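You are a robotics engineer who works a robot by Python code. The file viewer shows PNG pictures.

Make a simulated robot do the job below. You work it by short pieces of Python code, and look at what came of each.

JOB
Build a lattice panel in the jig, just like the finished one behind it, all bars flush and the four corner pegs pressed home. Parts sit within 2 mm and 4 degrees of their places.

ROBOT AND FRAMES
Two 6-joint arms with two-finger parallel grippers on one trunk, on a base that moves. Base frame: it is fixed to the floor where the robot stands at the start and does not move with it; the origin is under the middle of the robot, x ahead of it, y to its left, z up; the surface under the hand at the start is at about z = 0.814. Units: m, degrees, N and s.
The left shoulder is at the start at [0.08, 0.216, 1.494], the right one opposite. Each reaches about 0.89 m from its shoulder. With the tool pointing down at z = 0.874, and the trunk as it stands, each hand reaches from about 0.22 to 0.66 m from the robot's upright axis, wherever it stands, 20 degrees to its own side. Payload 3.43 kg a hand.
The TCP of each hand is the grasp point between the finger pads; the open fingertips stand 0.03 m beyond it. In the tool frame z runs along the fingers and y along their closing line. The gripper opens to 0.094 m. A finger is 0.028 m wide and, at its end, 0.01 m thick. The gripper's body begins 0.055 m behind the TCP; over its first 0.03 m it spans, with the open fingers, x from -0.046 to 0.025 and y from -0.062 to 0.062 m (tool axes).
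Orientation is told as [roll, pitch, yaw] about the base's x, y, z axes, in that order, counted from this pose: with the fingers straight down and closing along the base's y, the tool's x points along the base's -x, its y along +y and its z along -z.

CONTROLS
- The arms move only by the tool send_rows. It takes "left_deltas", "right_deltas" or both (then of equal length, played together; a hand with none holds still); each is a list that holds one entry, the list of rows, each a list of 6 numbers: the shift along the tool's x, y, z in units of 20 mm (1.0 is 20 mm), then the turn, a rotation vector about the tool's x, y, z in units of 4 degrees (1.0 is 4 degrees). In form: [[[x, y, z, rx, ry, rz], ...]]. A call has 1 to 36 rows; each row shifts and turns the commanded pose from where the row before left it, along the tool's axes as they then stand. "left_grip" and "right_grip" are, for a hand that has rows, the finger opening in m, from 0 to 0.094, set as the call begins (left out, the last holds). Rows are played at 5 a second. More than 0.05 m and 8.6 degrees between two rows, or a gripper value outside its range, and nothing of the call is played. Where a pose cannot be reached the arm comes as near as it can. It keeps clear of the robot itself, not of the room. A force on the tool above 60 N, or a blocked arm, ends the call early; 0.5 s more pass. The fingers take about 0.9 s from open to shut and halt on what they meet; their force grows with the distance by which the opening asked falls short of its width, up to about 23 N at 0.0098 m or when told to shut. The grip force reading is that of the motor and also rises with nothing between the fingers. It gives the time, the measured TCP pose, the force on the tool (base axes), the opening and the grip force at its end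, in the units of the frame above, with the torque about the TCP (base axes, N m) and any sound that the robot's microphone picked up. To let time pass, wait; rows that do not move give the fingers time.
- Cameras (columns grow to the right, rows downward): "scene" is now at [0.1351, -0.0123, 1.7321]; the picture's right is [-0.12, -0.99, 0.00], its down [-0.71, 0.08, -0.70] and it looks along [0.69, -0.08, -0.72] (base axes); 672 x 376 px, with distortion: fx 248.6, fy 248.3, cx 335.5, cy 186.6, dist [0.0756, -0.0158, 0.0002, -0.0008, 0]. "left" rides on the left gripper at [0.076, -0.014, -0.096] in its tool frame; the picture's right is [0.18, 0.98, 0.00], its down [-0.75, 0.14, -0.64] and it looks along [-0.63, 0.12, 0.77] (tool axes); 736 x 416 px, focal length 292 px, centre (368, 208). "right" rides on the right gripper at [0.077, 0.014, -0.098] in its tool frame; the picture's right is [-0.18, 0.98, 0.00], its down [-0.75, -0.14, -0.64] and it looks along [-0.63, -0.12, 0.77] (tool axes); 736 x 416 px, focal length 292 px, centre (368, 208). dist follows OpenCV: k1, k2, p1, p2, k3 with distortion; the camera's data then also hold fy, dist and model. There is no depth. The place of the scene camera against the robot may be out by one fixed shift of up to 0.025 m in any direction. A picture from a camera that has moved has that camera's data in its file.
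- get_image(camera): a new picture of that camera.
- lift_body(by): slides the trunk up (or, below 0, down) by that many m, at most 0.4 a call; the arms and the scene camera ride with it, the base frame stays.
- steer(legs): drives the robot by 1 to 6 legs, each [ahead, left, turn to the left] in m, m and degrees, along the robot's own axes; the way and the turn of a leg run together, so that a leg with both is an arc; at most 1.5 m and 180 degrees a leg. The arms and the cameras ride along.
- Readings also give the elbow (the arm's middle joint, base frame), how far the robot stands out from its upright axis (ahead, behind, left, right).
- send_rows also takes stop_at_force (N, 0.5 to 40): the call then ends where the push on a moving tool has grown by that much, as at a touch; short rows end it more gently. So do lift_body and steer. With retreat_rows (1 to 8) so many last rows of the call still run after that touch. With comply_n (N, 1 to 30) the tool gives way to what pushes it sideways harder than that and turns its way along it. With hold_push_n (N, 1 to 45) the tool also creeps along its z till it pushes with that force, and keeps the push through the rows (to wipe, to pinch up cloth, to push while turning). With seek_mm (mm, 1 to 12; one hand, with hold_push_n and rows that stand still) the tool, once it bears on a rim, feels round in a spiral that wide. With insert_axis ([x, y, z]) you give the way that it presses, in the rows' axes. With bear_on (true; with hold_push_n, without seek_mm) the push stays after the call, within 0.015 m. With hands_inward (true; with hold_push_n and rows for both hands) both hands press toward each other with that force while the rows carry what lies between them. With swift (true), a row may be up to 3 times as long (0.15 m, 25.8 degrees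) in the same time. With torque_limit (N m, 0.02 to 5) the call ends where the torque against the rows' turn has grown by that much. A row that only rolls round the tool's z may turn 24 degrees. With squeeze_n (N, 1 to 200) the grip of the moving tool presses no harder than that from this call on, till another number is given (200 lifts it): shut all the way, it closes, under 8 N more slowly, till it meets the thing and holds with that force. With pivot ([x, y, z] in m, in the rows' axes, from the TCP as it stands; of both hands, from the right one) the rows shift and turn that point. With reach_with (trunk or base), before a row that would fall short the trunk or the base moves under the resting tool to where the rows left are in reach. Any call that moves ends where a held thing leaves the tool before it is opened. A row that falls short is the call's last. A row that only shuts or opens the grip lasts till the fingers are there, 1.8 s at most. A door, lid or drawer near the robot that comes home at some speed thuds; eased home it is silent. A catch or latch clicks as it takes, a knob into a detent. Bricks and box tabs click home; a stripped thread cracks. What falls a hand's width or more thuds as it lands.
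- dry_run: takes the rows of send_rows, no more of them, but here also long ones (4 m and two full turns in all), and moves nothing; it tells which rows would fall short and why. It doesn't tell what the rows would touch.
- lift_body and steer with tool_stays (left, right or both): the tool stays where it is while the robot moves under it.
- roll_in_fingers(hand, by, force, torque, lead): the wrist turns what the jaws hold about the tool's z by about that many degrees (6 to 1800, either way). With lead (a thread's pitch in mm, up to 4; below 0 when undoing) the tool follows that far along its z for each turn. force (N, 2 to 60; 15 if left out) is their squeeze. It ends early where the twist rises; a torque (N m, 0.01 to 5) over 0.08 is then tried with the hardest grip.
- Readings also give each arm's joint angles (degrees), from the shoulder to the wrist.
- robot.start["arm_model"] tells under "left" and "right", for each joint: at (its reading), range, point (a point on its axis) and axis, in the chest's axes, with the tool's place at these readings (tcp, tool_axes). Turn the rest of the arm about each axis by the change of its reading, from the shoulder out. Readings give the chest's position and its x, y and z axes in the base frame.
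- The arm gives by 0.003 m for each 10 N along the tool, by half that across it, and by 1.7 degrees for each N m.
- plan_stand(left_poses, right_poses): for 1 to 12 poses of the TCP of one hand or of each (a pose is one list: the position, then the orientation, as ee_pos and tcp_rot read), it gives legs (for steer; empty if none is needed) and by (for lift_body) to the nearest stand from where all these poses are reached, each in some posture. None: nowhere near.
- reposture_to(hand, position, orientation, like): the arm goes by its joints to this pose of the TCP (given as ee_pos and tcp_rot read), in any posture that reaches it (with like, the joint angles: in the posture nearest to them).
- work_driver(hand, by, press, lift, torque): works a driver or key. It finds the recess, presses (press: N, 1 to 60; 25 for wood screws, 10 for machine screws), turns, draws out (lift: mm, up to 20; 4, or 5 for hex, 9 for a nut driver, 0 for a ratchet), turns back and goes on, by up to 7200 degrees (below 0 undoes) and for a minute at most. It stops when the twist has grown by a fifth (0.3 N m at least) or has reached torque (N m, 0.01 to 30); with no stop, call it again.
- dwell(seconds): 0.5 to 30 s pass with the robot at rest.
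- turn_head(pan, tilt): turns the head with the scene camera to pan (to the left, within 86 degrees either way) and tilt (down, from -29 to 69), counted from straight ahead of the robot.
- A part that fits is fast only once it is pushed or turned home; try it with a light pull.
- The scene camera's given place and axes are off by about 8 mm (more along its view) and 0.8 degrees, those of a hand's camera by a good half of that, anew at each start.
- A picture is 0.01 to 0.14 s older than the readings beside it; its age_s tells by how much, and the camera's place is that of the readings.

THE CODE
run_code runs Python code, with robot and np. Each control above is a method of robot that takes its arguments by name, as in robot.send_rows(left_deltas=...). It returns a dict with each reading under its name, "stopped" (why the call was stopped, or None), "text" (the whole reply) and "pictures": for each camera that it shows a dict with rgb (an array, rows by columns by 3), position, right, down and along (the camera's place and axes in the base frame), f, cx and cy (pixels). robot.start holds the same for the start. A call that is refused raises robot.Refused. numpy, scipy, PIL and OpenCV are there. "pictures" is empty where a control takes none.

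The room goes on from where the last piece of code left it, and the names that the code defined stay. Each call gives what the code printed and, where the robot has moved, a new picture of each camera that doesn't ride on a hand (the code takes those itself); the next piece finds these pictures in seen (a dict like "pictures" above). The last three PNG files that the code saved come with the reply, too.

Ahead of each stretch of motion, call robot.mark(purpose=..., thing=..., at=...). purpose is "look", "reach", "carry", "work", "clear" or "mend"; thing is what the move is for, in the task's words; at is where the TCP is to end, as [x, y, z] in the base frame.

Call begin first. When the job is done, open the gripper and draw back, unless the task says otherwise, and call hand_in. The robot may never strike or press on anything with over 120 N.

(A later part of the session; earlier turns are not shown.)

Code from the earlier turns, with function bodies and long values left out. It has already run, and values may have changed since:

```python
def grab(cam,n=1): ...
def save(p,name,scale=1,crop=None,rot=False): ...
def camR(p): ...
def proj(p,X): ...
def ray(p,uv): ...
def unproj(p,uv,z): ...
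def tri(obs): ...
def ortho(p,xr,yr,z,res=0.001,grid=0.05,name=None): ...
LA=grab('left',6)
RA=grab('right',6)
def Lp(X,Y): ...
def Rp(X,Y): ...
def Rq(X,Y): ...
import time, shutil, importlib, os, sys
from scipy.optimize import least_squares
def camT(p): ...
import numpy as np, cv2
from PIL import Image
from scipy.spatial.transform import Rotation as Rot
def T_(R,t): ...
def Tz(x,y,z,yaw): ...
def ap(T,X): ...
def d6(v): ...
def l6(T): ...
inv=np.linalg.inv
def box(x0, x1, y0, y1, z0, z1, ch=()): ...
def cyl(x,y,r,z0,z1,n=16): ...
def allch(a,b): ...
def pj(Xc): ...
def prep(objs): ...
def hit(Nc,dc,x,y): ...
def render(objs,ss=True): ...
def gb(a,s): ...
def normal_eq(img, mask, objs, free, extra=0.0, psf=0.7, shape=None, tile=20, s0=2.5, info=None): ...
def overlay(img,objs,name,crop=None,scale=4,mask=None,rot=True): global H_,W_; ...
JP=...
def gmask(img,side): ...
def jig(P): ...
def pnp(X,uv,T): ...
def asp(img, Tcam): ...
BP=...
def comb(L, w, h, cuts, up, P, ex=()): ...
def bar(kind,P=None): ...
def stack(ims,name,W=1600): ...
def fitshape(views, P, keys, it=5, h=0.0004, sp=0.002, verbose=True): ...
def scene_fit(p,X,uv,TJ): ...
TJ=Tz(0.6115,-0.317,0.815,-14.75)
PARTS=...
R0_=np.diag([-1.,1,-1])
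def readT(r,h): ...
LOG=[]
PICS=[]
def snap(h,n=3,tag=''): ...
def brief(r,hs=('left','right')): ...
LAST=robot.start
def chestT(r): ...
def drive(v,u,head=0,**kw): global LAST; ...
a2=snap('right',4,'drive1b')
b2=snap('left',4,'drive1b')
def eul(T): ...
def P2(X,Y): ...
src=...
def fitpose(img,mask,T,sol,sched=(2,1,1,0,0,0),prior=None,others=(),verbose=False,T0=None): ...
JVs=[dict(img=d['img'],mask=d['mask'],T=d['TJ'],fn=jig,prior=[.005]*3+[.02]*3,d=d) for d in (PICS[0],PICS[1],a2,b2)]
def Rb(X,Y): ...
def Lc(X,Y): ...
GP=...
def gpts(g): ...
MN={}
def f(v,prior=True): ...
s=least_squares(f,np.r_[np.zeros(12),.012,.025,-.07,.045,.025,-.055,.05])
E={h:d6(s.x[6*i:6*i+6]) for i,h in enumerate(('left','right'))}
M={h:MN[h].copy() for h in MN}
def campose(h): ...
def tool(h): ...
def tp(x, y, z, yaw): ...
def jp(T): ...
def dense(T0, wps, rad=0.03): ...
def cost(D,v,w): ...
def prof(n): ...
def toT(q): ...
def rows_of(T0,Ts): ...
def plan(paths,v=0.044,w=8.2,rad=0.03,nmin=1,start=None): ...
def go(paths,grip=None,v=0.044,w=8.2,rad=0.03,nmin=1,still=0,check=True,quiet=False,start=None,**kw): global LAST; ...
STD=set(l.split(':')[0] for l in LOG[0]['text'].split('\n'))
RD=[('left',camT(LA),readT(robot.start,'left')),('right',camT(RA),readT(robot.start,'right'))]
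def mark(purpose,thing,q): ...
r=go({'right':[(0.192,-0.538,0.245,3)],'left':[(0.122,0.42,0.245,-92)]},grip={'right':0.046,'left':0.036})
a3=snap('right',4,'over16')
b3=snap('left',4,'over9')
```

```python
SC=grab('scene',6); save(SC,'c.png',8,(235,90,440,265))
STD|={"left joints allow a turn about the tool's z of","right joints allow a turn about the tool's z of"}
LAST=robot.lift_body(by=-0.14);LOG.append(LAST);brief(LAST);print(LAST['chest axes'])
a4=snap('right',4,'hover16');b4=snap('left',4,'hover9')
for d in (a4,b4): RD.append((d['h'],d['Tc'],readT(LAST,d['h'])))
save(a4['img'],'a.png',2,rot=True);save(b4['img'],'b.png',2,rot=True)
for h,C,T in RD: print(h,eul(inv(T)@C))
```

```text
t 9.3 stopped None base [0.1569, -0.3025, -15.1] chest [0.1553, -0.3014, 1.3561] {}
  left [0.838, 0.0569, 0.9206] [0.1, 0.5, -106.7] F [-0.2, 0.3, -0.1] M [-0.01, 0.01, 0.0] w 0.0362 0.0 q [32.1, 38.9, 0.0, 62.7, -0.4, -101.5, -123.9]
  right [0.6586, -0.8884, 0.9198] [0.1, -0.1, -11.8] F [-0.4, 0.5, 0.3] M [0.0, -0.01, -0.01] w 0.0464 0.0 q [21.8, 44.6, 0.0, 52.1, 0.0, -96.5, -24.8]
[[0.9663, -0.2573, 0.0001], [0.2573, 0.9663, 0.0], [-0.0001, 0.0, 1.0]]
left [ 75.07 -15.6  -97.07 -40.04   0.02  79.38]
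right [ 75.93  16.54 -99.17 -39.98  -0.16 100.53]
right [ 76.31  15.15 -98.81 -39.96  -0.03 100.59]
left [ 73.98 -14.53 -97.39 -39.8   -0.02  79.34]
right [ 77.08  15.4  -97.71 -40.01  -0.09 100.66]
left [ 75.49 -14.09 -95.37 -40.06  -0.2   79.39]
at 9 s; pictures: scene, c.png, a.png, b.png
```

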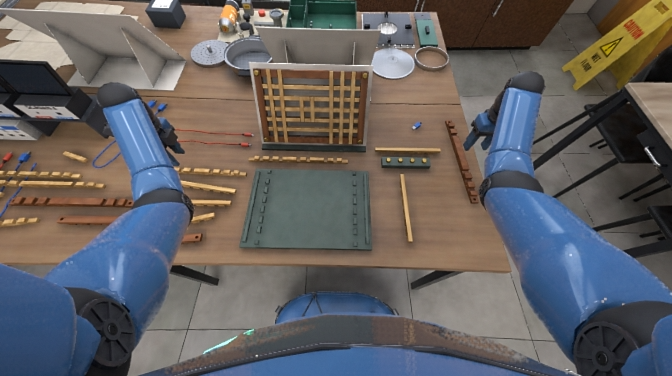

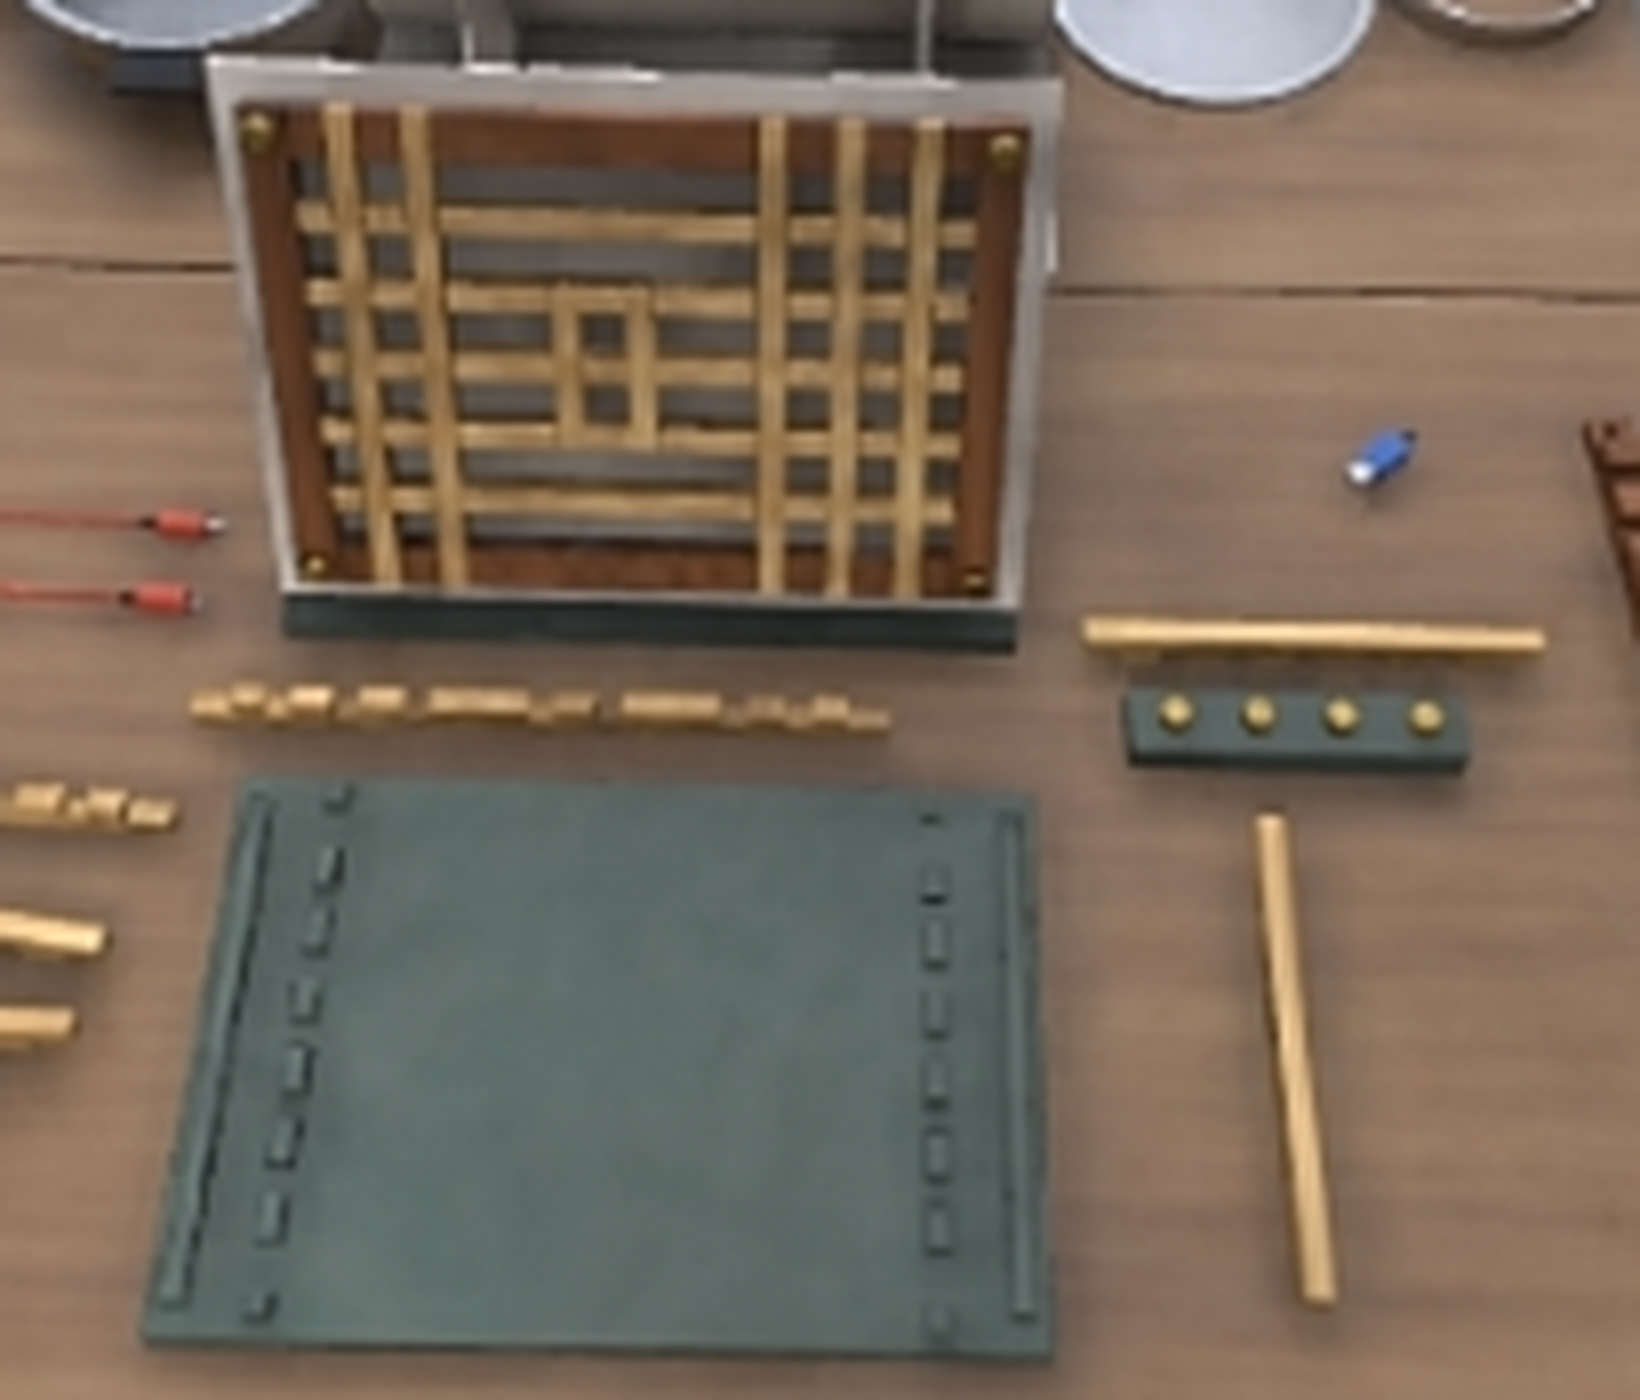

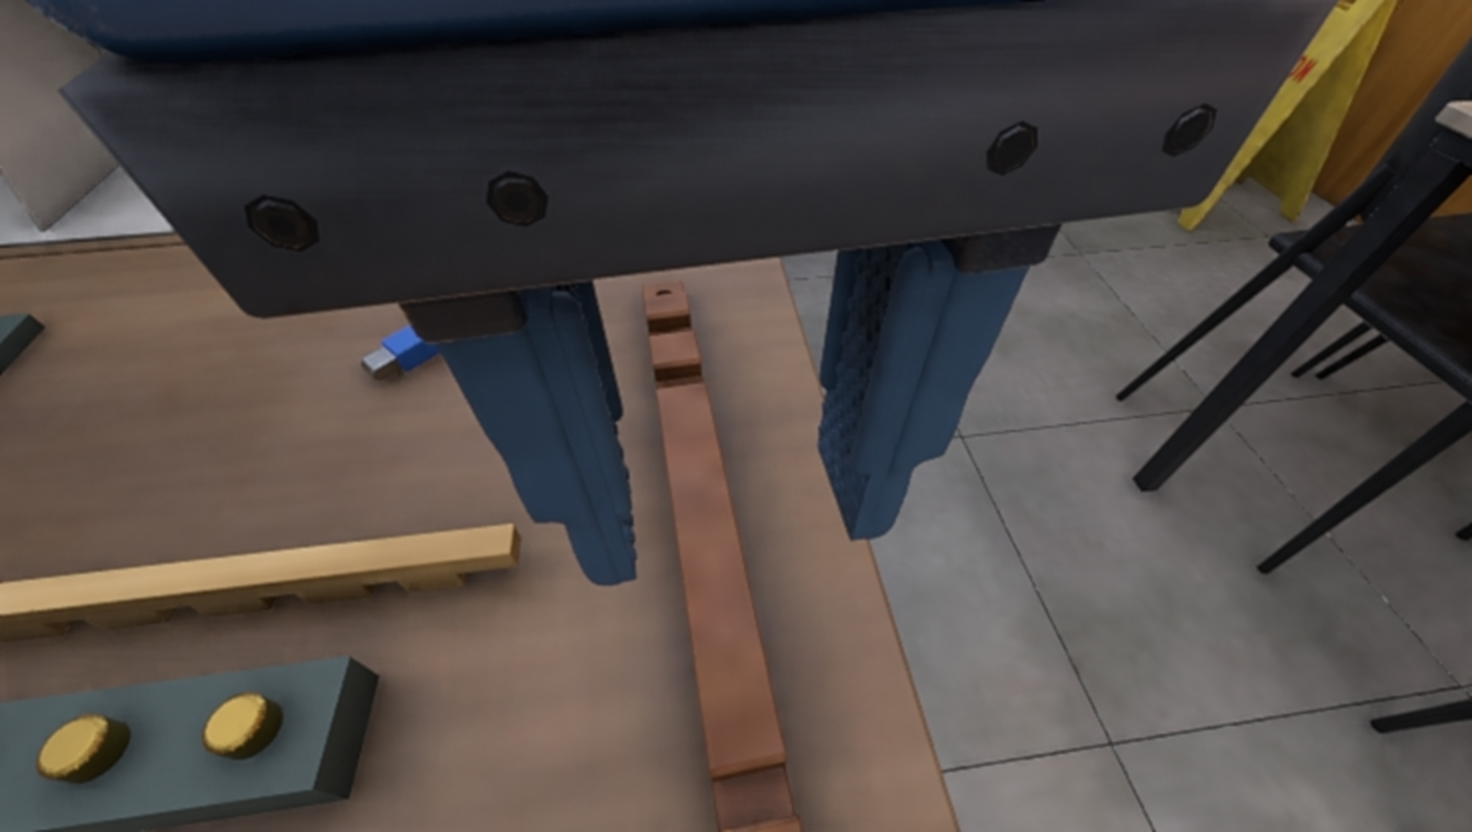

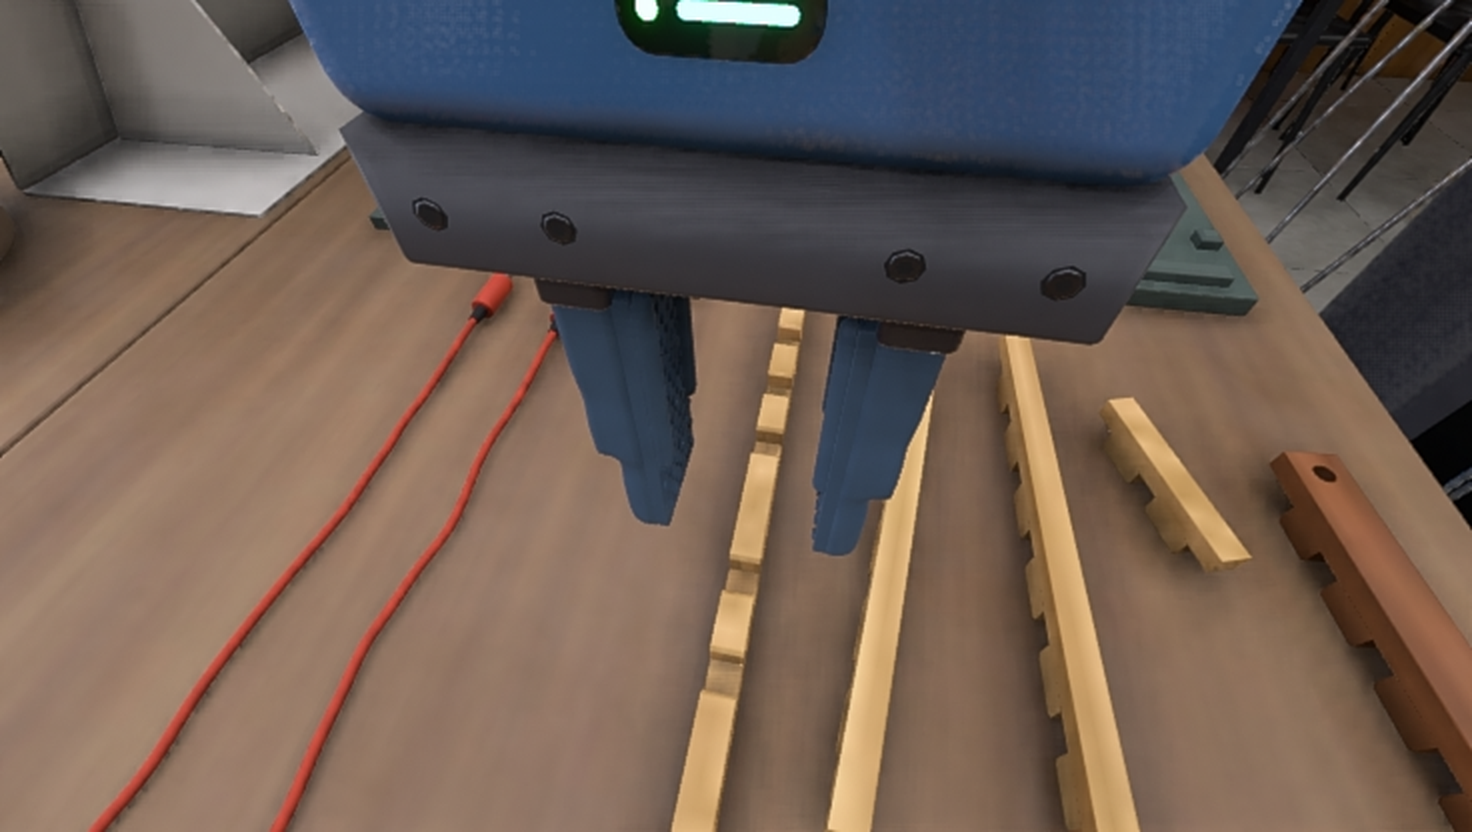

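```python
for h in M:
    L_=np.mean([l6(inv(MN[h])@inv(T)@C) for hh,C,T in RD if hh==h],0);M[h]=MN[h]@d6(L_)
p0,p1=PICS[0],PICS[1]
PT={'peg4':[(a2,P2(850,462)),(a3,P2(433,797)),(a4,P2(235,725)),(p0,Rq(1342,327))],
    'peg3':[(a2,P2(781,472)),(a3,P2(338,812)),(a4,P2(73,748)),(p0,Rq(1193,320))],
    'b14r':[(a3,P2(588,674)),(a4,P2(514,556)),(p0,Rq(1445,260))],
    'b14l':[(a2,P2(564,448)),(a3,P2(111,742))],
    'h16':[(a3,P2(682,451)),(a4,P2(664,293))],
    'h8':[(b3,P2(1146,602)),(b4,P2(1324,472)),(p1,Lp(501,752)),(p0,Rp(430,955))],
    'jnl':[(b3,P2(1127,446)),(b4,P2(1257,296)),(p1,Lp(1103,1140)),(p0,Rp(1030,1158))],
    'jfl':[(b3,P2(762,404)),(b2,P2(560,528)),(p1,Lp(1057,243)),(p0,Rp(1342,176))]}
X0={k:tri([(asp(None,d['Tc']@E[d['h']]),np.array(u)-.5) for d,u in v])[0] for k,v in PT.items()}
used=[p0,p1,a2,b2,a3,b3,a4,b4]
def sqi(H,floor=(1e-4,3e-4)):
    C=inv(H+np.eye(6))*4+np.diag([floor[0]**2]*3+[floor[1]**2]*3);return np.linalg.cholesky(inv(C)).T
def f(v,show=False):
    Eh={'left':d6(v[:6]),'right':d6(v[6:12])};g=v[12:19];sc=v[19];J=Tz(*v[20:24]);res=[]
    nz={d['i']:v[24+6*k:30+6*k] for k,d in enumerate(used)};o=24+6*len(used)
    cam=lambda d:d['Tc']@d6(nz[d['i']])@Eh[d['h']]
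    for i,h in enumerate(('left','right')):
        res+=[(pj(ap(inv(M[h]@Eh[h]),gpts(g)))-GP[h]).ravel()/0.8,v[6*i:6*i+3]/0.01,v[6*i+3:6*i+6]/0.01]
    for d in used:
        res+=[nz[d['i']][:3]/0.0005,nz[d['i']][3:]/0.001]
        if 'HJ' in d:
            T=inv(cam(d))@J;T[:3,3]/=sc;e=l6(inv(d['TJ'])@T);res.append(sqi(d['HJ'])@e)
            if show: print('jig',d['tag'],d['h'],np.round(res[-1],1),e*1e3)
    for k,(n,ob) in enumerate(PT.items()):
        X=v[o+3*k:o+3*k+3]
        for d,u in ob: res.append((pj(ap(inv(cam(d)),X))+.5-u)/0.6)
        if show: print(n,ap(inv(J),X),np.round(np.array(res[-len(ob):]).ravel()*.6,1))
    if show:
        for d in used: print(d['tag'],nz[d['i']]*1e3)
    return np.concatenate(res)
v0=np.r_[l6(E['left']),l6(E['right']),s.x[12:19],0.97,0.614,-0.316,0.814,-14.75,np.zeros(6*len(used)),np.concatenate(list(X0.values()))]
s2=least_squares(f,v0,x_scale=np.r_[np.full(23,.001),.1,np.full(len(v0)-24,.001)]);f(s2.x,True)
print(s2.cost,eul(d6(s2.x[:6])),eul(d6(s2.x[6:12])),s2.x[12:24]);print(np.sqrt(np.diag(inv(s2.jac.T@s2.jac)))[:24]*1e3)
```

```text
jig start right [-0.6 -0.   0.8  0.6  0.4  0.4] [-0.0766 -0.0255  0.1112  0.5088  0.1847  0.1501]
jig start left [ 0.2  0.  -1.3  3.4 -1.4  4. ] [ 2.3694 -1.021  -2.8074  6.3827 -8.2477  5.4137]
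jig drive1b right [ 0.3  0.3 -2.9  1.6 -2.2 -5.1] [  1.9744   1.3265  -5.135   -8.5836 -27.2894 -10.2075]
jig drive1b left [ 0.3 -0.3  0.3 -0.9  0.6 -0.5] [ 0.0426  0.1035  0.0082 -1.6784  1.0845 -0.3339]
peg4 [ 0.1799 -0.3974  0.0154] [-0.1  0.6  0.3 -0.3 -0.2 -0.1  0.2  0.1]
peg3 [ 0.1799 -0.3555  0.0154] [-0.1  0.   0.1 -0.  -0.   0.  -0.  -0.1]
b14r [ 0.2271 -0.4658  0.0068] [-0.4 -0.8  0.3  0.7  0.1 -0.4]
b14l [ 0.2271 -0.2299  0.0083] [-0.1 -0.2  0.1  0.1]
h16 [ 0.3731 -0.5262  0.0013] [-0.1  0.   0.1 -0. ]
h8 [-0.1133  0.3278  0.0073] [ 0.6 -0.5 -0.5  0.1 -0.2 -0.1 -0.2  0.1]
jnl [-0.1393  0.1994 -0.0002] [-0.5 -0.7  0.1 -1.1 -1.1  0.2  0.2  0.3]
jfl [ 0.1375  0.1998 -0.0004] [ 0.2 -0.  -0.1 -0.3 -0.1 -0.   0.3  0.3]
start [ 0.2528  0.1291 -1.8081  1.0703  0.6477  0.5815]
start [-0.959  -0.258   0.3668 -1.1641  0.6661 -0.4013]
drive1b [ 0.4479 -0.3025  1.3209 -1.2104 -1.1281  0.7923]
drive1b [-0.7704  0.5888 -0.2979 -0.066  -1.7724 -1.2606]
over16 [-0.0039 -0.6199 -0.4599  1.085   0.1581 -0.0924]
over9 [ 0.1966 -0.6075 -0.024   0.9032  0.1833  0.7636]
hover16 [ 0.0492  0.583   0.2502 -0.6079 -0.0225  0.1082]
hover9 [-0.3365 -0.5382 -0.2018  0.811  -0.4656  0.5888]
100.47627063356502 [  3.34  -2.55 -10.16  -0.06   0.25   0.03] [-1.52 -2.19 14.46  0.02  0.02  0.5 ] [  0.0134   0.0225  -0.061    0.0398   0.0218  -0.0525   0.0473   0.9817   0.6137  -0.317    0.8102 -15.0997]
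[ 0.1951  0.2185  0.4566  1.1097  1.0032  0.9401  0.1838  0.196   0.4069  1.0024  1.025   0.7938  0.1625  0.6106  0.4814  0.4489  0.256   0.5538  0.532
  0.9271  0.3667  0.3097  0.521  44.7792]
at 9 s; pictures: none, as the robot has not moved
```

```python
sc=s2.x[19];E={'left':d6(s2.x[:6]),'right':d6(s2.x[6:12])};GG=s2.x[12:19].copy()
TJold=TJ;TJ=Tz(*s2.x[20:24])
for P in (JP,BP):
    for k in P: P[k]*=sc
BP.update(p=JP['p'],nw=0.0125,c=0.0015,cv=0.0015)
for d in used:
    if 'TJ' in d: d['TJ'][:3,3]*=sc
ZT=-JP['t']
HP=dict(a=0.083,b=0.0185,h=0.022,pp=0.0418,r=0.007,ph=0.0076,cp=0.001)
def frustum(x,y,r,z0,z1,c,n=16):
    N,d,V=cyl(x,y,r,z0,z1,n);a=np.arange(n)*2*np.pi/n
    N2=np.c_[np.cos(a),np.sin(a),np.ones(n)]/np.sqrt(2);d2=(r-c+x*np.cos(a)+y*np.sin(a)+z1)/np.sqrt(2)
    return (np.r_[N,N2],np.r_[d,d2],V)
PEGS_IN=[0,1,2,3]
def holder(P=None):
    P=P or HP
    return [box(-P['b'],P['b'],-P['a'],P['a'],0,P['h'])]+[cyl(0,(1.5-i)*P['pp'],P['r'],P['h']-1e-4,P['h']+P['ph'],12) for i in PEGS_IN]
OB={k:dict(kind=v[0],T=Tz(v[1]*sc,v[2]*sc,ZT,v[3])) for k,v in PARTS.items()}
OB['16']['T']=Tz(0.203,-0.535,ZT,3);OB['14']['T']=Tz(0.233,-0.348,ZT,90);OB['H']=dict(kind='holder',T=Tz(0.18,-0.3346,ZT,0));OB['J']=dict(kind='jig',T=np.eye(4))
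def solids(k): 
    kind=OB[k]['kind'];return jig(JP) if kind=='jig' else holder() if kind=='holder' else bar(kind)
for k,d in enumerate(used): d['C']=inv(TJ)@d['Tc']@d6(s2.x[24+6*k:30+6*k])@E[d['h']]   # true camera in jig frame
def fitmany(d,keys,sched=(3,2,2,1,1,0,0,0),prior=(.008,.008,.001,.004,.004,.04),ctx=()):
    Ts=[inv(d['C'])@OB[k]['T'] for k in keys];T0=[T.copy() for T in Ts];S=[solids(k) for k in keys];Pm=np.diag(1/np.array(prior)**2)
    oth=[(inv(d['C'])@OB[k]['T'],solids(k)) for k in ctx]
    for e in sched:
        MERGE[0]=e>0
        Hh,g,q=normal_eq(d['img'],d['mask'],list(zip(Ts,S))+oth,[[j] for j in range(len(keys))],extra=e,tile=20 if e==0 else 30)
        for j in range(len(keys)):
            sl=slice(6*j,6*j+6);Ts[j]=Ts[j]@d6(np.linalg.solve(Hh[sl,sl]+Pm,g[sl]-Pm@l6(inv(T0[j])@Ts[j])))
    MERGE[0]=False;d.setdefault('obs',{})
    for j,k in enumerate(keys):
        sl=slice(6*j,6*j+6);d['obs'][k]=(Ts[j],Hh[sl,sl],g[sl]-(Hh[sl,sl]@np.zeros(6)));print(' ',d['tag'],d['h'],k,eul(d['C']@Ts[j]))
    return list(zip(Ts,S))
VIS=[(p0,['J','13','15','14','H']),(p1,['J','8','11','6']),(a2,['J','H','14','16','15','13']),(b2,['J','13','9','10','11']),(a3,['16','14','H']),(a4,['16','14','H']),(b3,['J','9','10','11','12','8']),(b4,['9','10','11','12','8'])]
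ims=[]
for d,keys in VIS:
    o=fitmany(d,keys);ims.append(overlay(d['img'],o,None,crop=(0,0,736,300),mask=d['mask'],scale=2.17))
stack(ims[:4],'a.png');stack(ims[4:],'b.png');Image.open('a.png').save('a.png');Image.open('b.png').save('b.png')
```

```text
start right J [ 0.08  0.02 -0.09 -0.02 -0.02 -0.01]
  start right 13 [178.24  52.08 -11.71   0.32   0.14 -89.83]
  start right 15 [   2.67 -311.88  -11.42    0.14   -0.44    0.73]
  start right 14 [ 230.   -343.96  -11.99   -0.42    0.12   90.12]
  start right H [ 180.61 -335.99  -15.27   -0.69   -0.18   -1.02]
  start left J [-2.15  0.99  2.5  -0.3   0.44 -0.29]
  start left 8 [-122.06  435.15  -12.67   -0.6    -0.21   94.39]
  start left 11 [  2.63 373.83 -14.16  -0.04  -0.24  90.12]
  start left 6 [  2.05 739.81 -17.81   0.4   -0.02 -90.05]
  drive1b right J [-1.31 -1.12  3.24  0.12  0.93  0.37]
  drive1b right H [ 179.4  -334.87  -12.61    0.17   -1.12    0.05]
  drive1b right 14 [ 229.26 -348.32   -9.83    0.      0.08   89.98]
  drive1b right 16 [ 209.54 -537.65  -15.48   -1.12    0.23    2.86]
  drive1b right 15 [   9.24 -316.    -17.04    0.37    0.48   -0.1 ]
  drive1b right 13 [185.75  53.73 -20.18   0.4   -0.23 -90.09]
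  drive1b left J [-0.03 -0.1  -0.01  0.1  -0.06  0.02]
  drive1b left 13 [182.79  51.8  -14.2    0.2    0.9  -89.45]
  drive1b left 9 [122.68 410.57 -11.29  -0.4    0.22  88.35]
  drive1b left 10 [ 63.12 367.01 -13.42  -0.18  -0.51  81.29]
  drive1b left 11 [  3.8  374.94 -18.43   0.05   0.82  89.74]
  over16 right 16 [ 209.72 -535.33  -15.51    0.1     0.42    3.12]
  over16 right 14 [ 233.2  -346.59  -14.66   -0.28   -0.56   90.14]
  over16 right H [ 178.84 -337.6    -9.84   -0.53    0.3    -0.28]
  hover16 right 16 [ 210.69 -534.87  -16.36    0.27   -0.37    3.03]
  hover16 right 14 [ 235.14 -344.97  -16.43   -0.08   -0.47   90.08]
  hover16 right H [ 181.12 -333.12  -14.86    2.15    0.06    0.42]
  over9 left J [-1.67 -2.49  3.37 -1.38 -0.07  0.07]
  over9 left 9 [121.77 415.06 -10.63   0.06   0.2   88.46]
  over9 left 10 [ 62.23 366.91 -11.12   0.03   0.18  81.19]
  over9 left 11 [  2.34 373.73 -14.31   0.07   0.35  89.95]
  over9 left 12 [-50.97 336.25 -13.78   0.1   -0.07 106.07]
  over9 left 8 [-120.91  435.23  -12.67    0.45    0.14   94.27]
  hover9 left 9 [121.75 414.11 -14.57   0.36   0.32  88.38]
  hover9 left 10 [ 62.88 376.43 -17.79   0.24   0.5   81.31]
  hover9 left 11 [ -0.49 371.98 -20.38   0.73   1.11  90.19]
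  hover9 left 12 [-52.19 336.16 -15.56   0.05  -0.06 107.62]
  hover9 left 8 [-123.64  433.16  -17.25    0.86   -0.27   93.76]
at 9 s; pictures: none, as the robot has not moved
```

View /workdir/runs/start0/a.png

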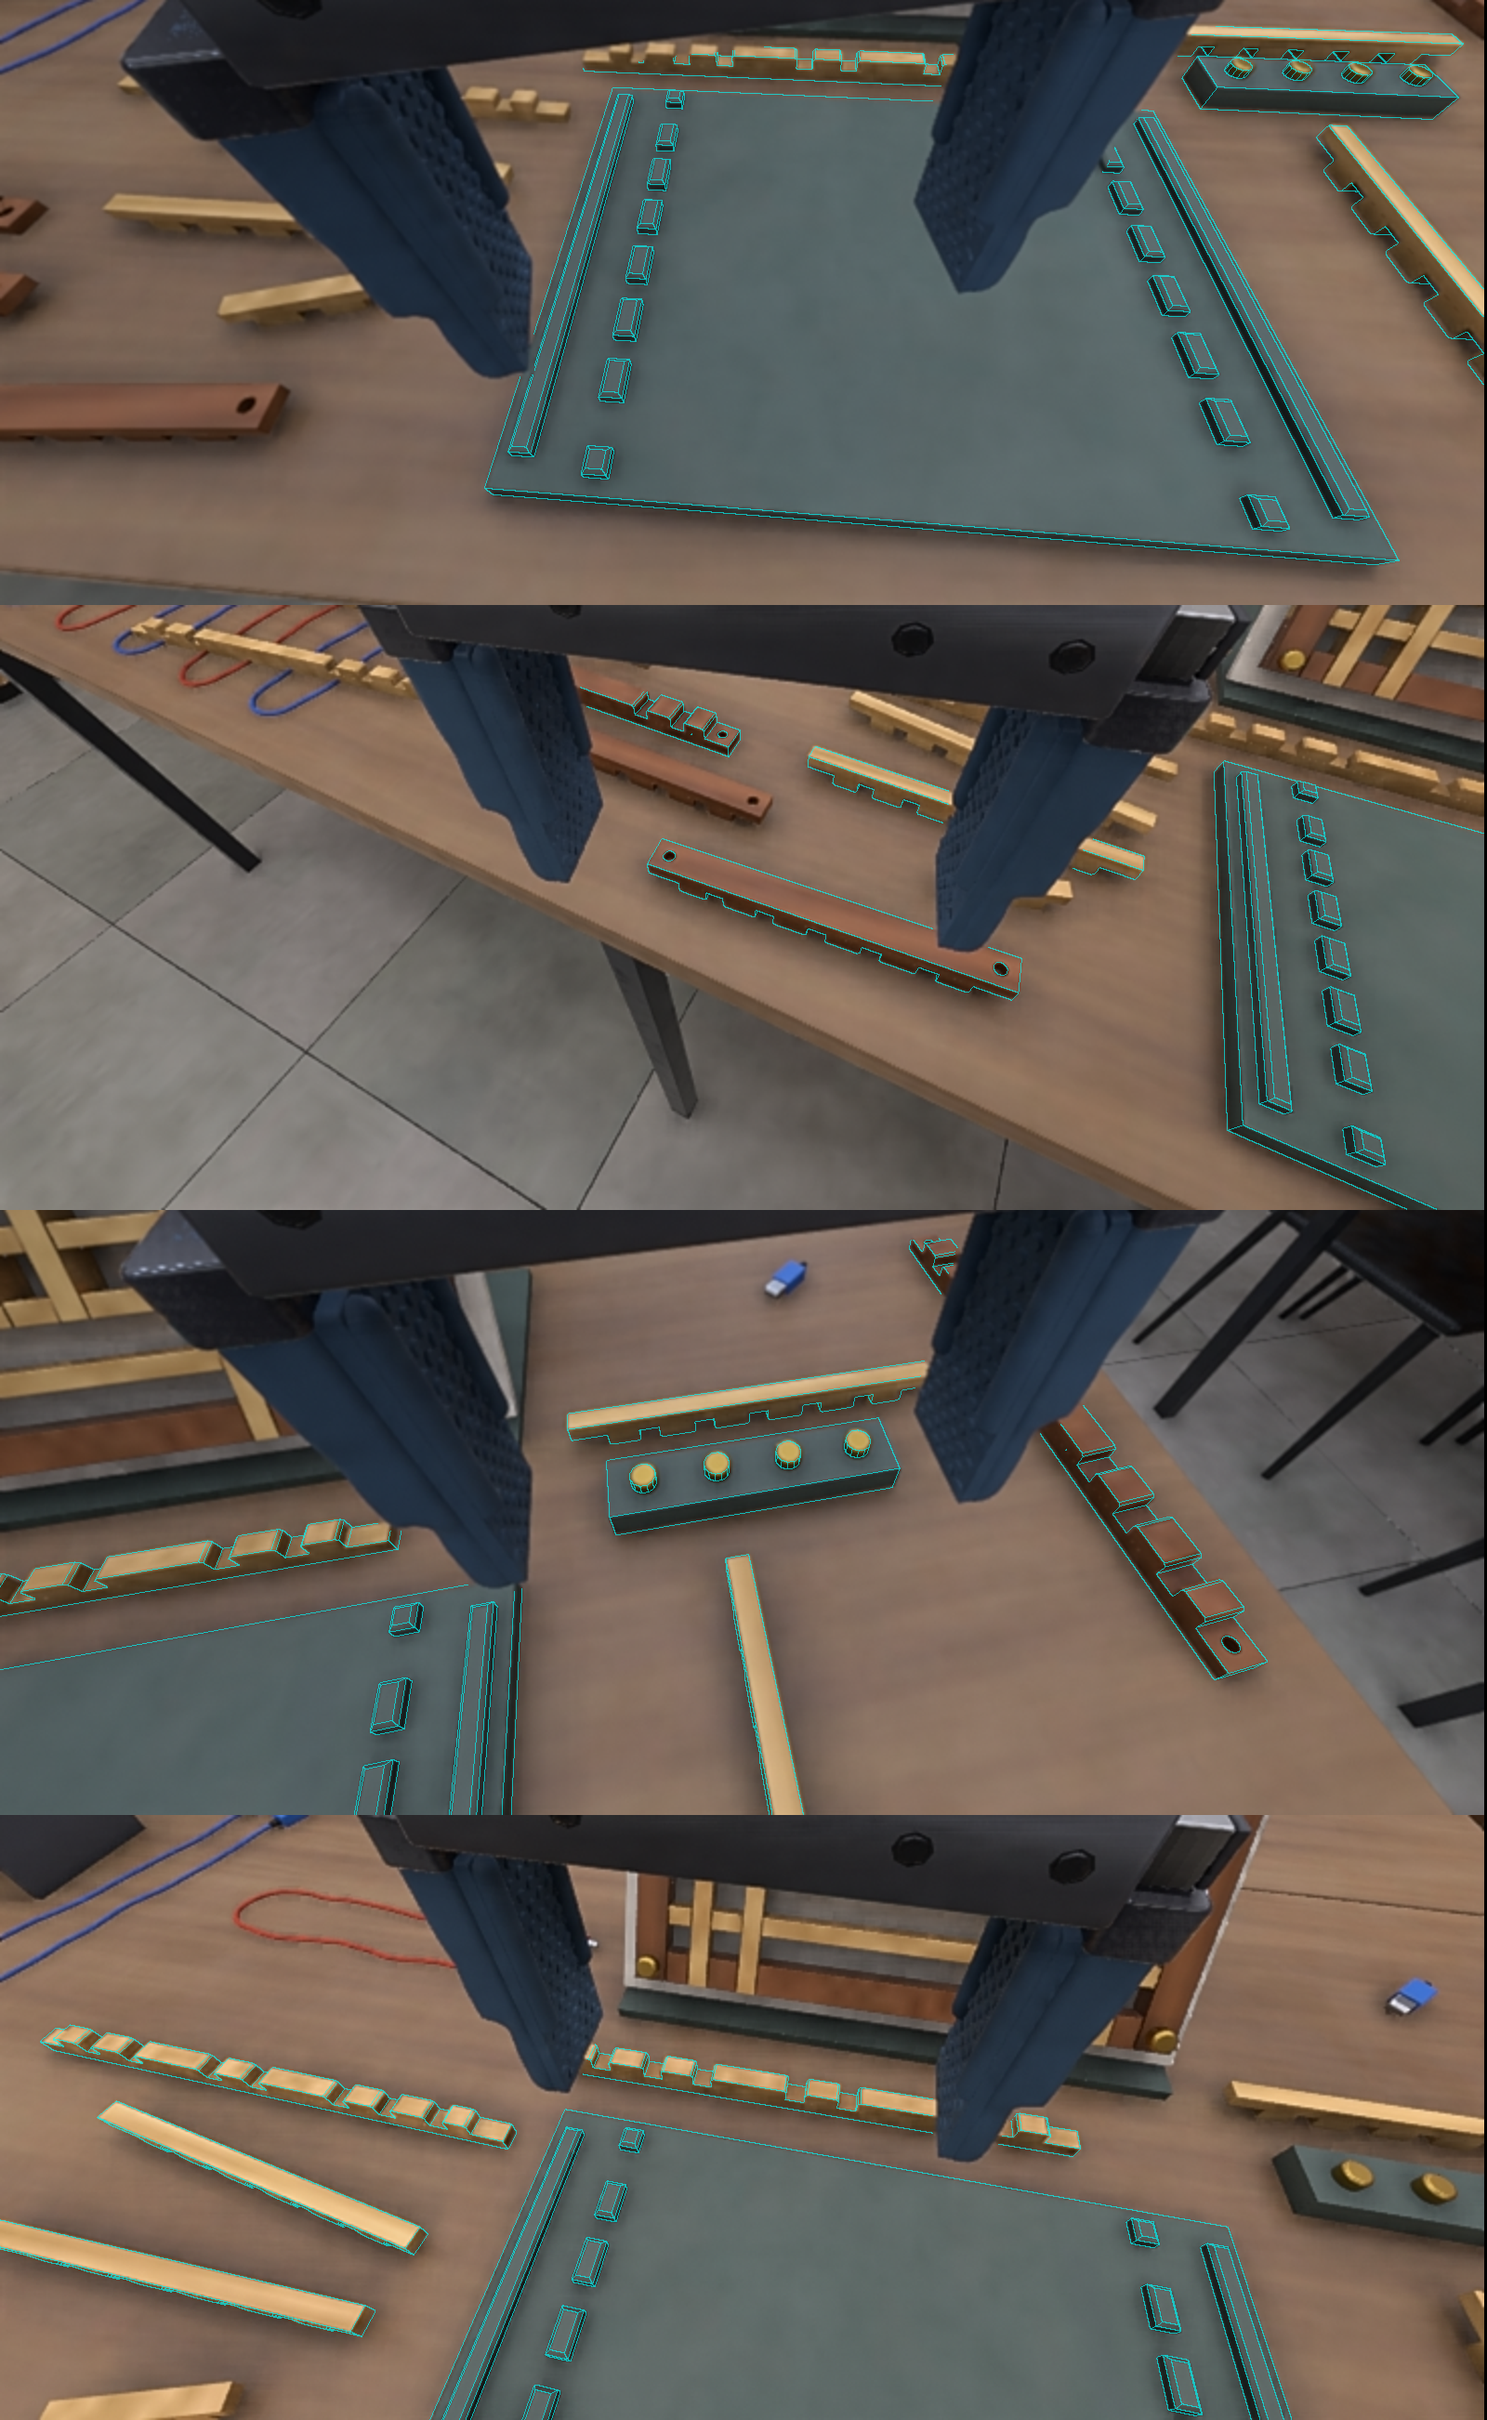

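View /workdir/runs/start0/b.png

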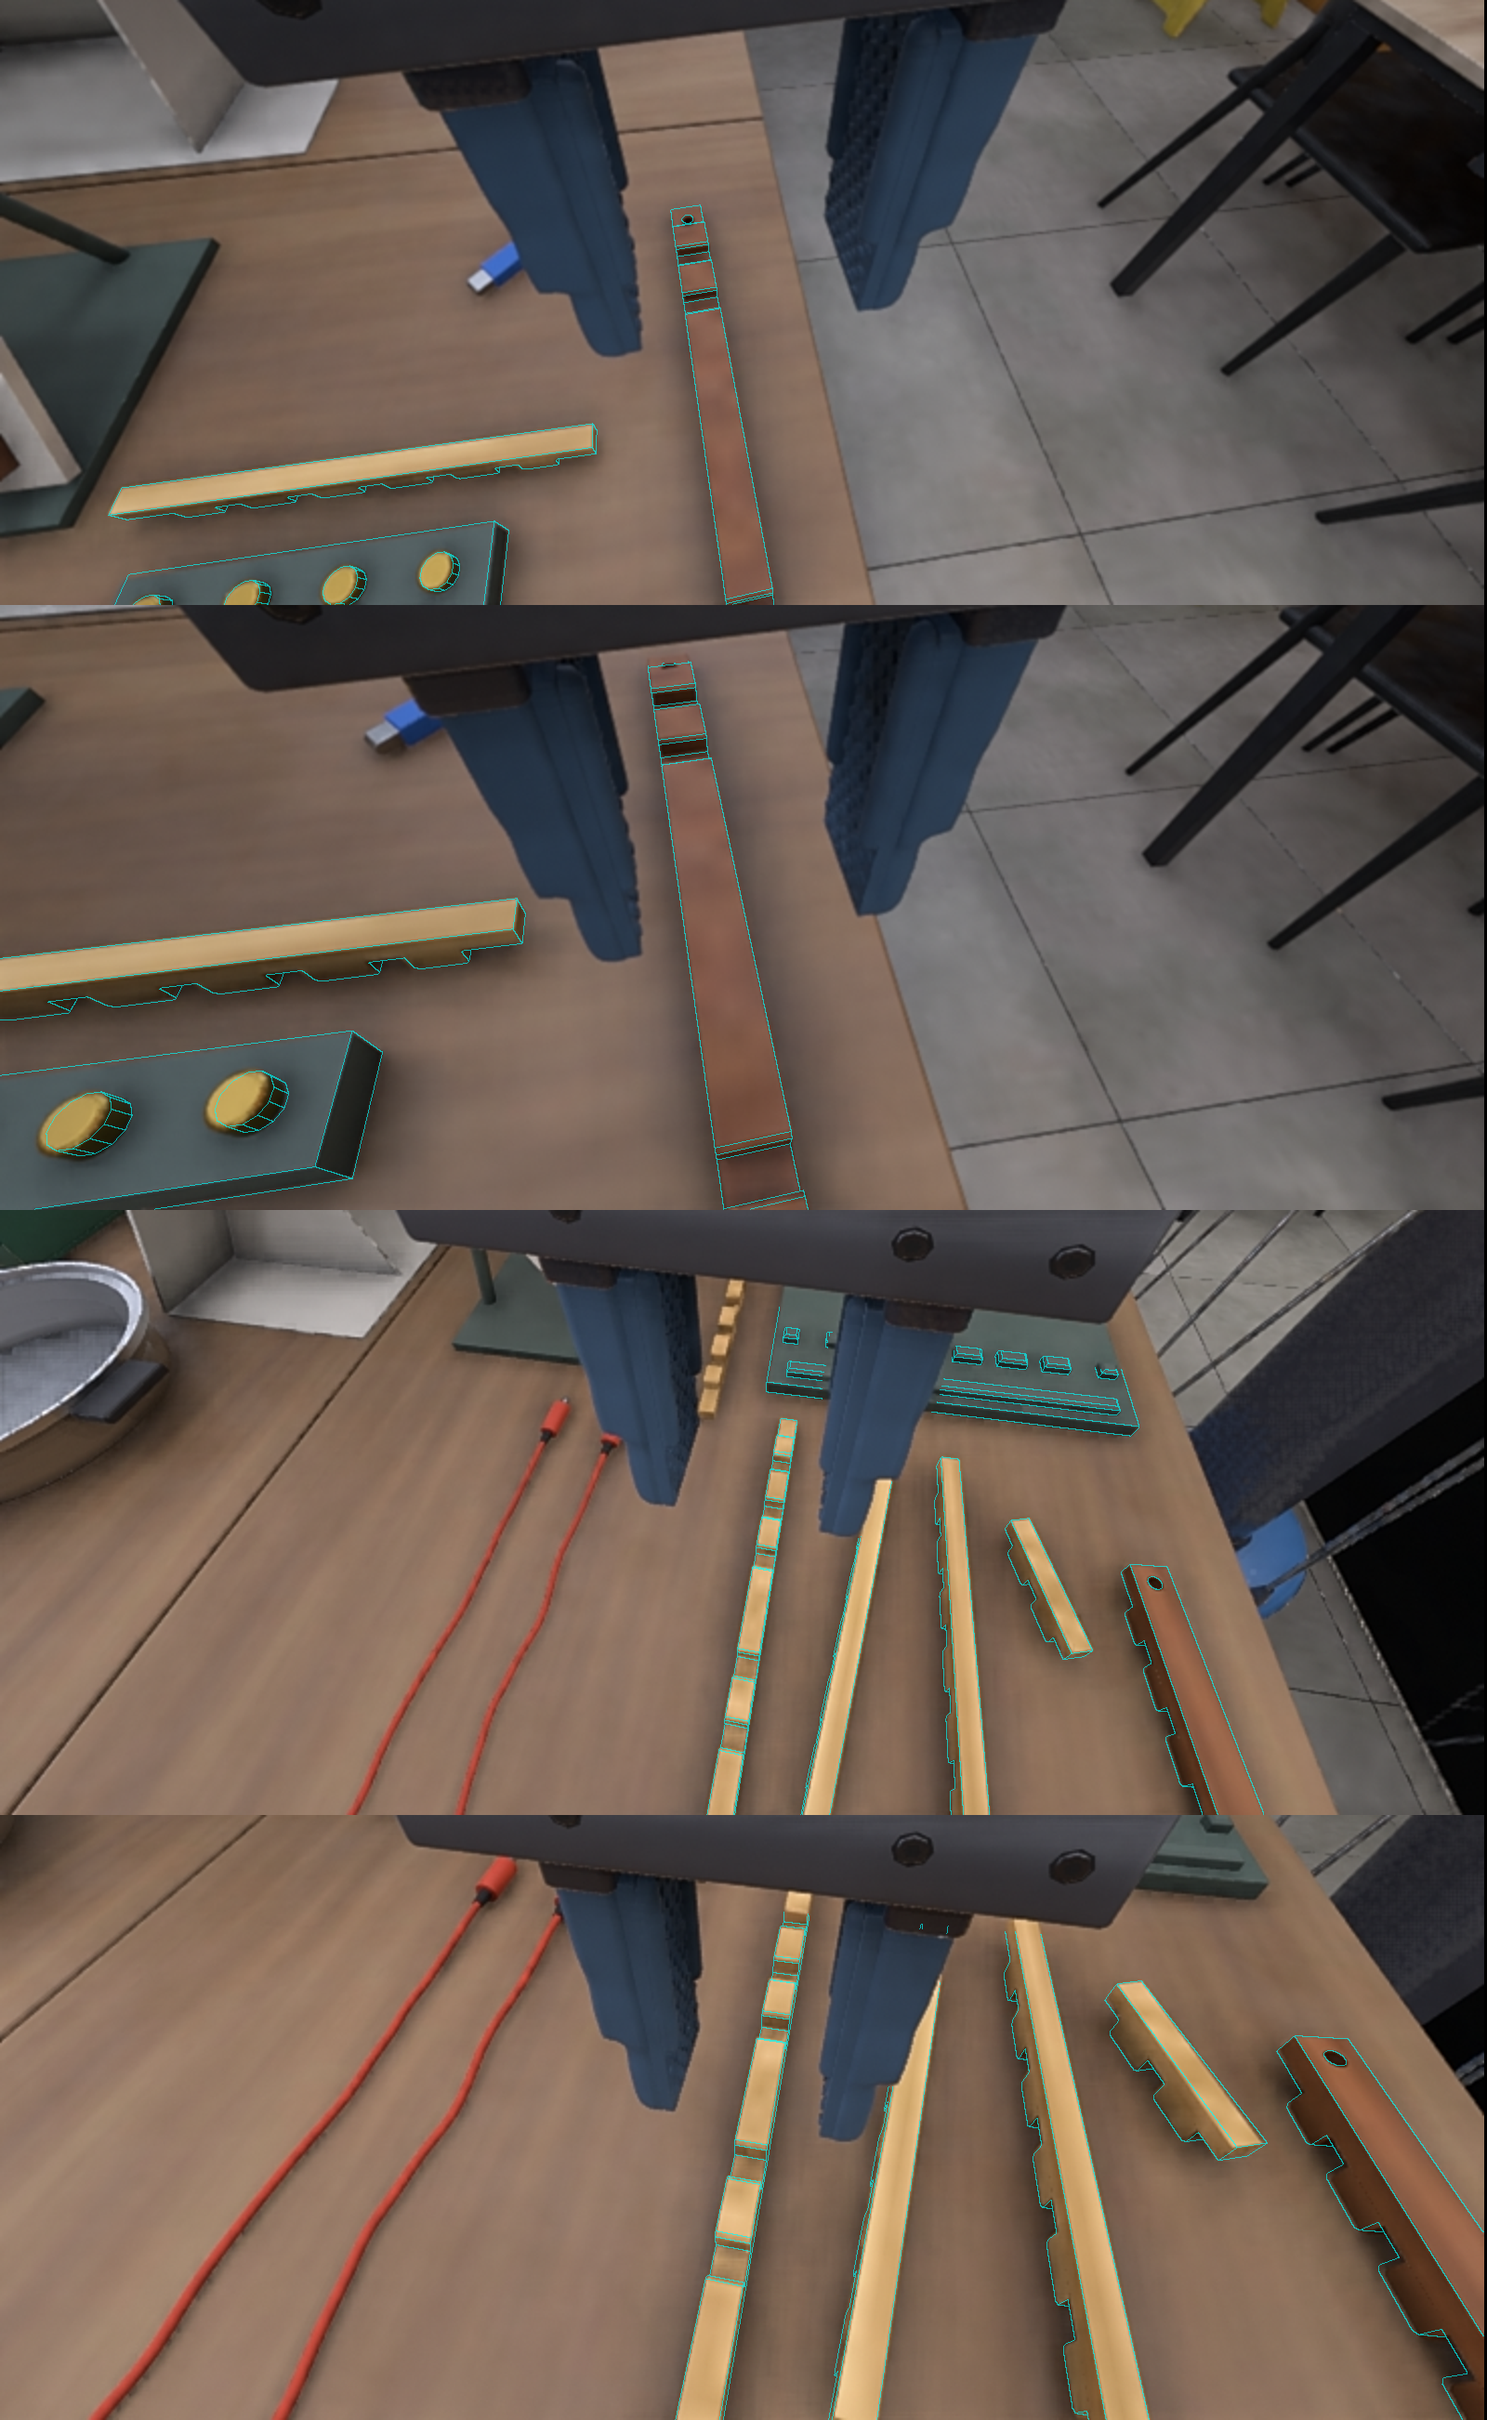

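```python
src=src.replace("s0=2.5,info=None):","s0=2.5,info=None,intr=False):").replace("n=6*len(free)+len(Ls);","n=6*len(free)+len(Ls)+4*intr;").replace("            if Ls:\n","""            if intr:
                r2=x*x+y*y
                for q,(du,dv) in enumerate(((F_*x,F_*y),(F_*x*r2,F_*y*r2),(F_+0*x,0*x),(0*x,F_+0*x))): J[:,:,n-4+q]=-(gx*du[:,None]+gy*dv[:,None])
            if Ls:
""")
open('vis.py','w').write(src); exec(src)
SH={'J':JP,'B':BP,'H':HP}
def solk(k,over=None):
    kind=OB[k]['kind'];g='J' if kind=='jig' else 'H' if kind=='holder' else 'B';P=dict(SH[g])
    if over and over[0]==g: P[over[1]]+=over[2]
    return jig(P) if g=='J' else holder(P) if g=='H' else bar(kind,P)
def flat(T): return np.r_[T[0,3],T[1,3],np.arctan2(T[1,0],T[0,0])]
G={'El':l6(E['left']),'Er':l6(E['right']),'g':GG.copy(),'J':np.r_[TJ[:3,3],flat(TJ)[2]],'zt':np.array([ZT])}
for k,d in enumerate(used): G['n%d'%d['i']]=s2.x[24+6*k:30+6*k].copy()
for d,keys in VIS:
    for k in keys:
        if k!='J' and 'o'+k not in G:
            a_=np.array([flat(e['C']@e['obs'][k][0]) for e,kk in VIS if k in kk]);G['o'+k]=np.median(a_,0)
def Jw(G): return Tz(*G['J'][:3],np.degrees(G['J'][3]))
def camJ(G,d): return inv(Jw(G))@d['Tc']@d6(G['n%d'%d['i']])@d6(G['El' if d['h']=='left' else 'Er'])
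def objJ(G,k): return np.eye(4) if k=='J' else Tz(*G['o'+k][:2],G['zt'][0],np.degrees(G['o'+k][2]))
def priors(G):
    res=[]
    for h,k in(('left','El'),('right','Er')): res+=[(pj(ap(inv(M[h]@d6(G[k])),gpts(G['g'])))-GP[h]).ravel()/0.8,G[k]/0.01]
    for k in G:
        if k[0]=='n': res+=[G[k][:3]/0.0005,G[k][3:]/0.001]
    return np.concatenate(res)
def ba(VIS,skeys=(),extra=0,intr=False,infl=6.,apply=True):
    names=list(G);off=dict(zip(names,np.cumsum([0]+[len(G[k]) for k in names])));n0=sum(len(G[k]) for k in names);ns=len(skeys);n=n0+ns+8*intr
    def pert(k,i,h=1e-6):
        G2=dict(G);G2[k]=G[k].copy();G2[k][i]+=h;return G2
    Hh=np.eye(n)/0.01**2;g=np.zeros(n);Hh[n0:n0+ns,n0:n0+ns]=np.eye(ns)/0.001**2;qs=[]
    r0=priors(G);Jp=np.zeros((len(r0),n))
    for k in names:
        if k[0] in 'Egn':
            for i in range(len(G[k])): Jp[:,off[k]+i]=(priors(pert(k,i))-r0)/1e-6
    Hh+=Jp.T@Jp;g-=Jp.T@r0
    MERGE[0]=extra>0
    for d,keys in VIS:
        Tf=lambda G:[inv(camJ(G,d))@objJ(G,k) for k in keys]
        Ts=Tf(G);base=[solk(k) for k in keys];sh=[];use=[];h=0.0004
        for i,(gp,a) in enumerate(skeys):
            A=[solk(k,(gp,a,h)) for k in keys];B=[solk(k,(gp,a,-h)) for k in keys]
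            if any(np.abs(x[1]-y[1]).max()>1e-9 for sa,sb in zip(A,B) for x,y in zip(sa,sb)): use.append(i);sh.append((list(zip(Ts,A)),list(zip(Ts,B)),h))
        H1,g1,q=normal_eq(d['img'],d['mask'],list(zip(Ts,base)),[[j] for j in range(len(keys))],shape=sh,extra=extra,intr=intr);qs.append(round(float(q[0]),2))
        A=np.zeros((len(g1),n))
        for k in ['El' if d['h']=='left' else 'Er','J','zt','n%d'%d['i']]+['o'+k for k in keys if k!='J']:
            for i in range(len(G[k])): A[:6*len(keys),off[k]+i]=np.concatenate([l6(inv(a)@b) for a,b in zip(Ts,Tf(pert(k,i)))])/1e-6
        for j,i in enumerate(use): A[6*len(keys)+j,n0+i]=1
        if intr:
            for j in range(4): A[len(g1)-4+j,n0+ns+j+4*(d['h']=='right')]=1
        Hh+=A.T@H1@A/infl;g+=A.T@g1/infl
    MERGE[0]=False
    x=np.linalg.solve(Hh,g);sd=np.sqrt(np.diag(inv(Hh)))
    if intr: print('intr',x[-8:],sd[-8:])
    if apply:
        for k in names: G[k]=G[k]+x[off[k]:off[k]+len(G[k])]
        for (gp,a),v in zip(skeys,x[n0:]): SH[gp][a]=float(max(SH[gp][a]+v,0.00045) if a[0]=='c' else SH[gp][a]+v)
    print(qs,'max step',np.abs(x[:n0+ns]).max().round(5),'prior chi2',(priors(G)**2).sum().round(1))
    return {k:sd[off[k]:off[k]+len(G[k])] for k in names}
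t=time.time()
for e in (2,1,1,0): ba(VIS,extra=e)
print(time.time()-t)
SK=[('B',a) for a in 'L w W h hm nw lap c cv n0 n1 n2 n3 n4 n5 n6 C p S'.split()]+[('H',a) for a in 'a b h pp r ph'.split()]+[('J',a) for a in 'A B t yb p xr yf fl hb hf'.split()]
t=time.time();ba(VIS,SK);print(time.time()-t)
def shp():
    for g in SH: print(g,{k:round(v*1e3,2) for k,v in SH[g].items()})
shp()
```

```text
[4.84, 4.97, 7.37, 5.64, 7.18, 7.18, 5.49, 8.28] max step 0.00854 prior chi2 103.8
[5.38, 5.47, 6.96, 6.74, 5.81, 5.69, 6.51, 8.33] max step 0.00532 prior chi2 111.5
[5.21, 5.21, 6.45, 6.38, 5.69, 5.2, 6.2, 7.21] max step 0.00265 prior chi2 114.6
[4.6, 6.31, 6.39, 7.16, 6.75, 5.83, 7.63, 8.79] max step 0.00532 prior chi2 110.7
11.277052402496338
[4.51, 5.84, 6.01, 6.78, 6.67, 5.51, 7.34, 8.21] max step 0.00258 prior chi2 90.3
39.57731008529663
J {'A': 200.36, 'B': 140.04, 't': 12.63, 'yb': 149.54, 'bw': np.float64(11.77), 'p': 35.05, 'g1': np.float64(12.86), 'xr': 108.23, 'g2': np.float64(23.1), 'lo': np.float64(12.45), 'hb': 8.62, 'ch': np.float64(2.02), 'cv': np.float64(2.3), 'yf': 181.42, 'fw': np.float64(10.76), 'fl': 125.23, 'hf': 8.46, 'chy': np.float64(2.01), 'cvy': np.float64(2.39), 'cf': np.float64(1.81), 'cfv': np.float64(2.59)}
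B {'L': 180.4, 'w': 12.23, 'W': 21.62, 'h': 21.39, 'nw': 12.47, 'lap': 21.94, 'c': 1.35, 'cv': 1.18, 'n0': 133.07, 'n1': 97.74, 'n2': 33.15, 'n3': -1.56, 'n4': -64.91, 'n5': -99.57, 'n6': -135.6, 'C': 118.54, 'p': 35.07, 'S': 40.98, 'hr': np.float64(3.85), 'cl': np.float64(0.0), 'hm': 11.12}
H {'a': 84.17, 'b': 18.28, 'h': 21.27, 'pp': 41.9, 'r': 7.21, 'ph': 8.22, 'cp': 1.0}
at 9 s; pictures: none, as the robot has not moved
```

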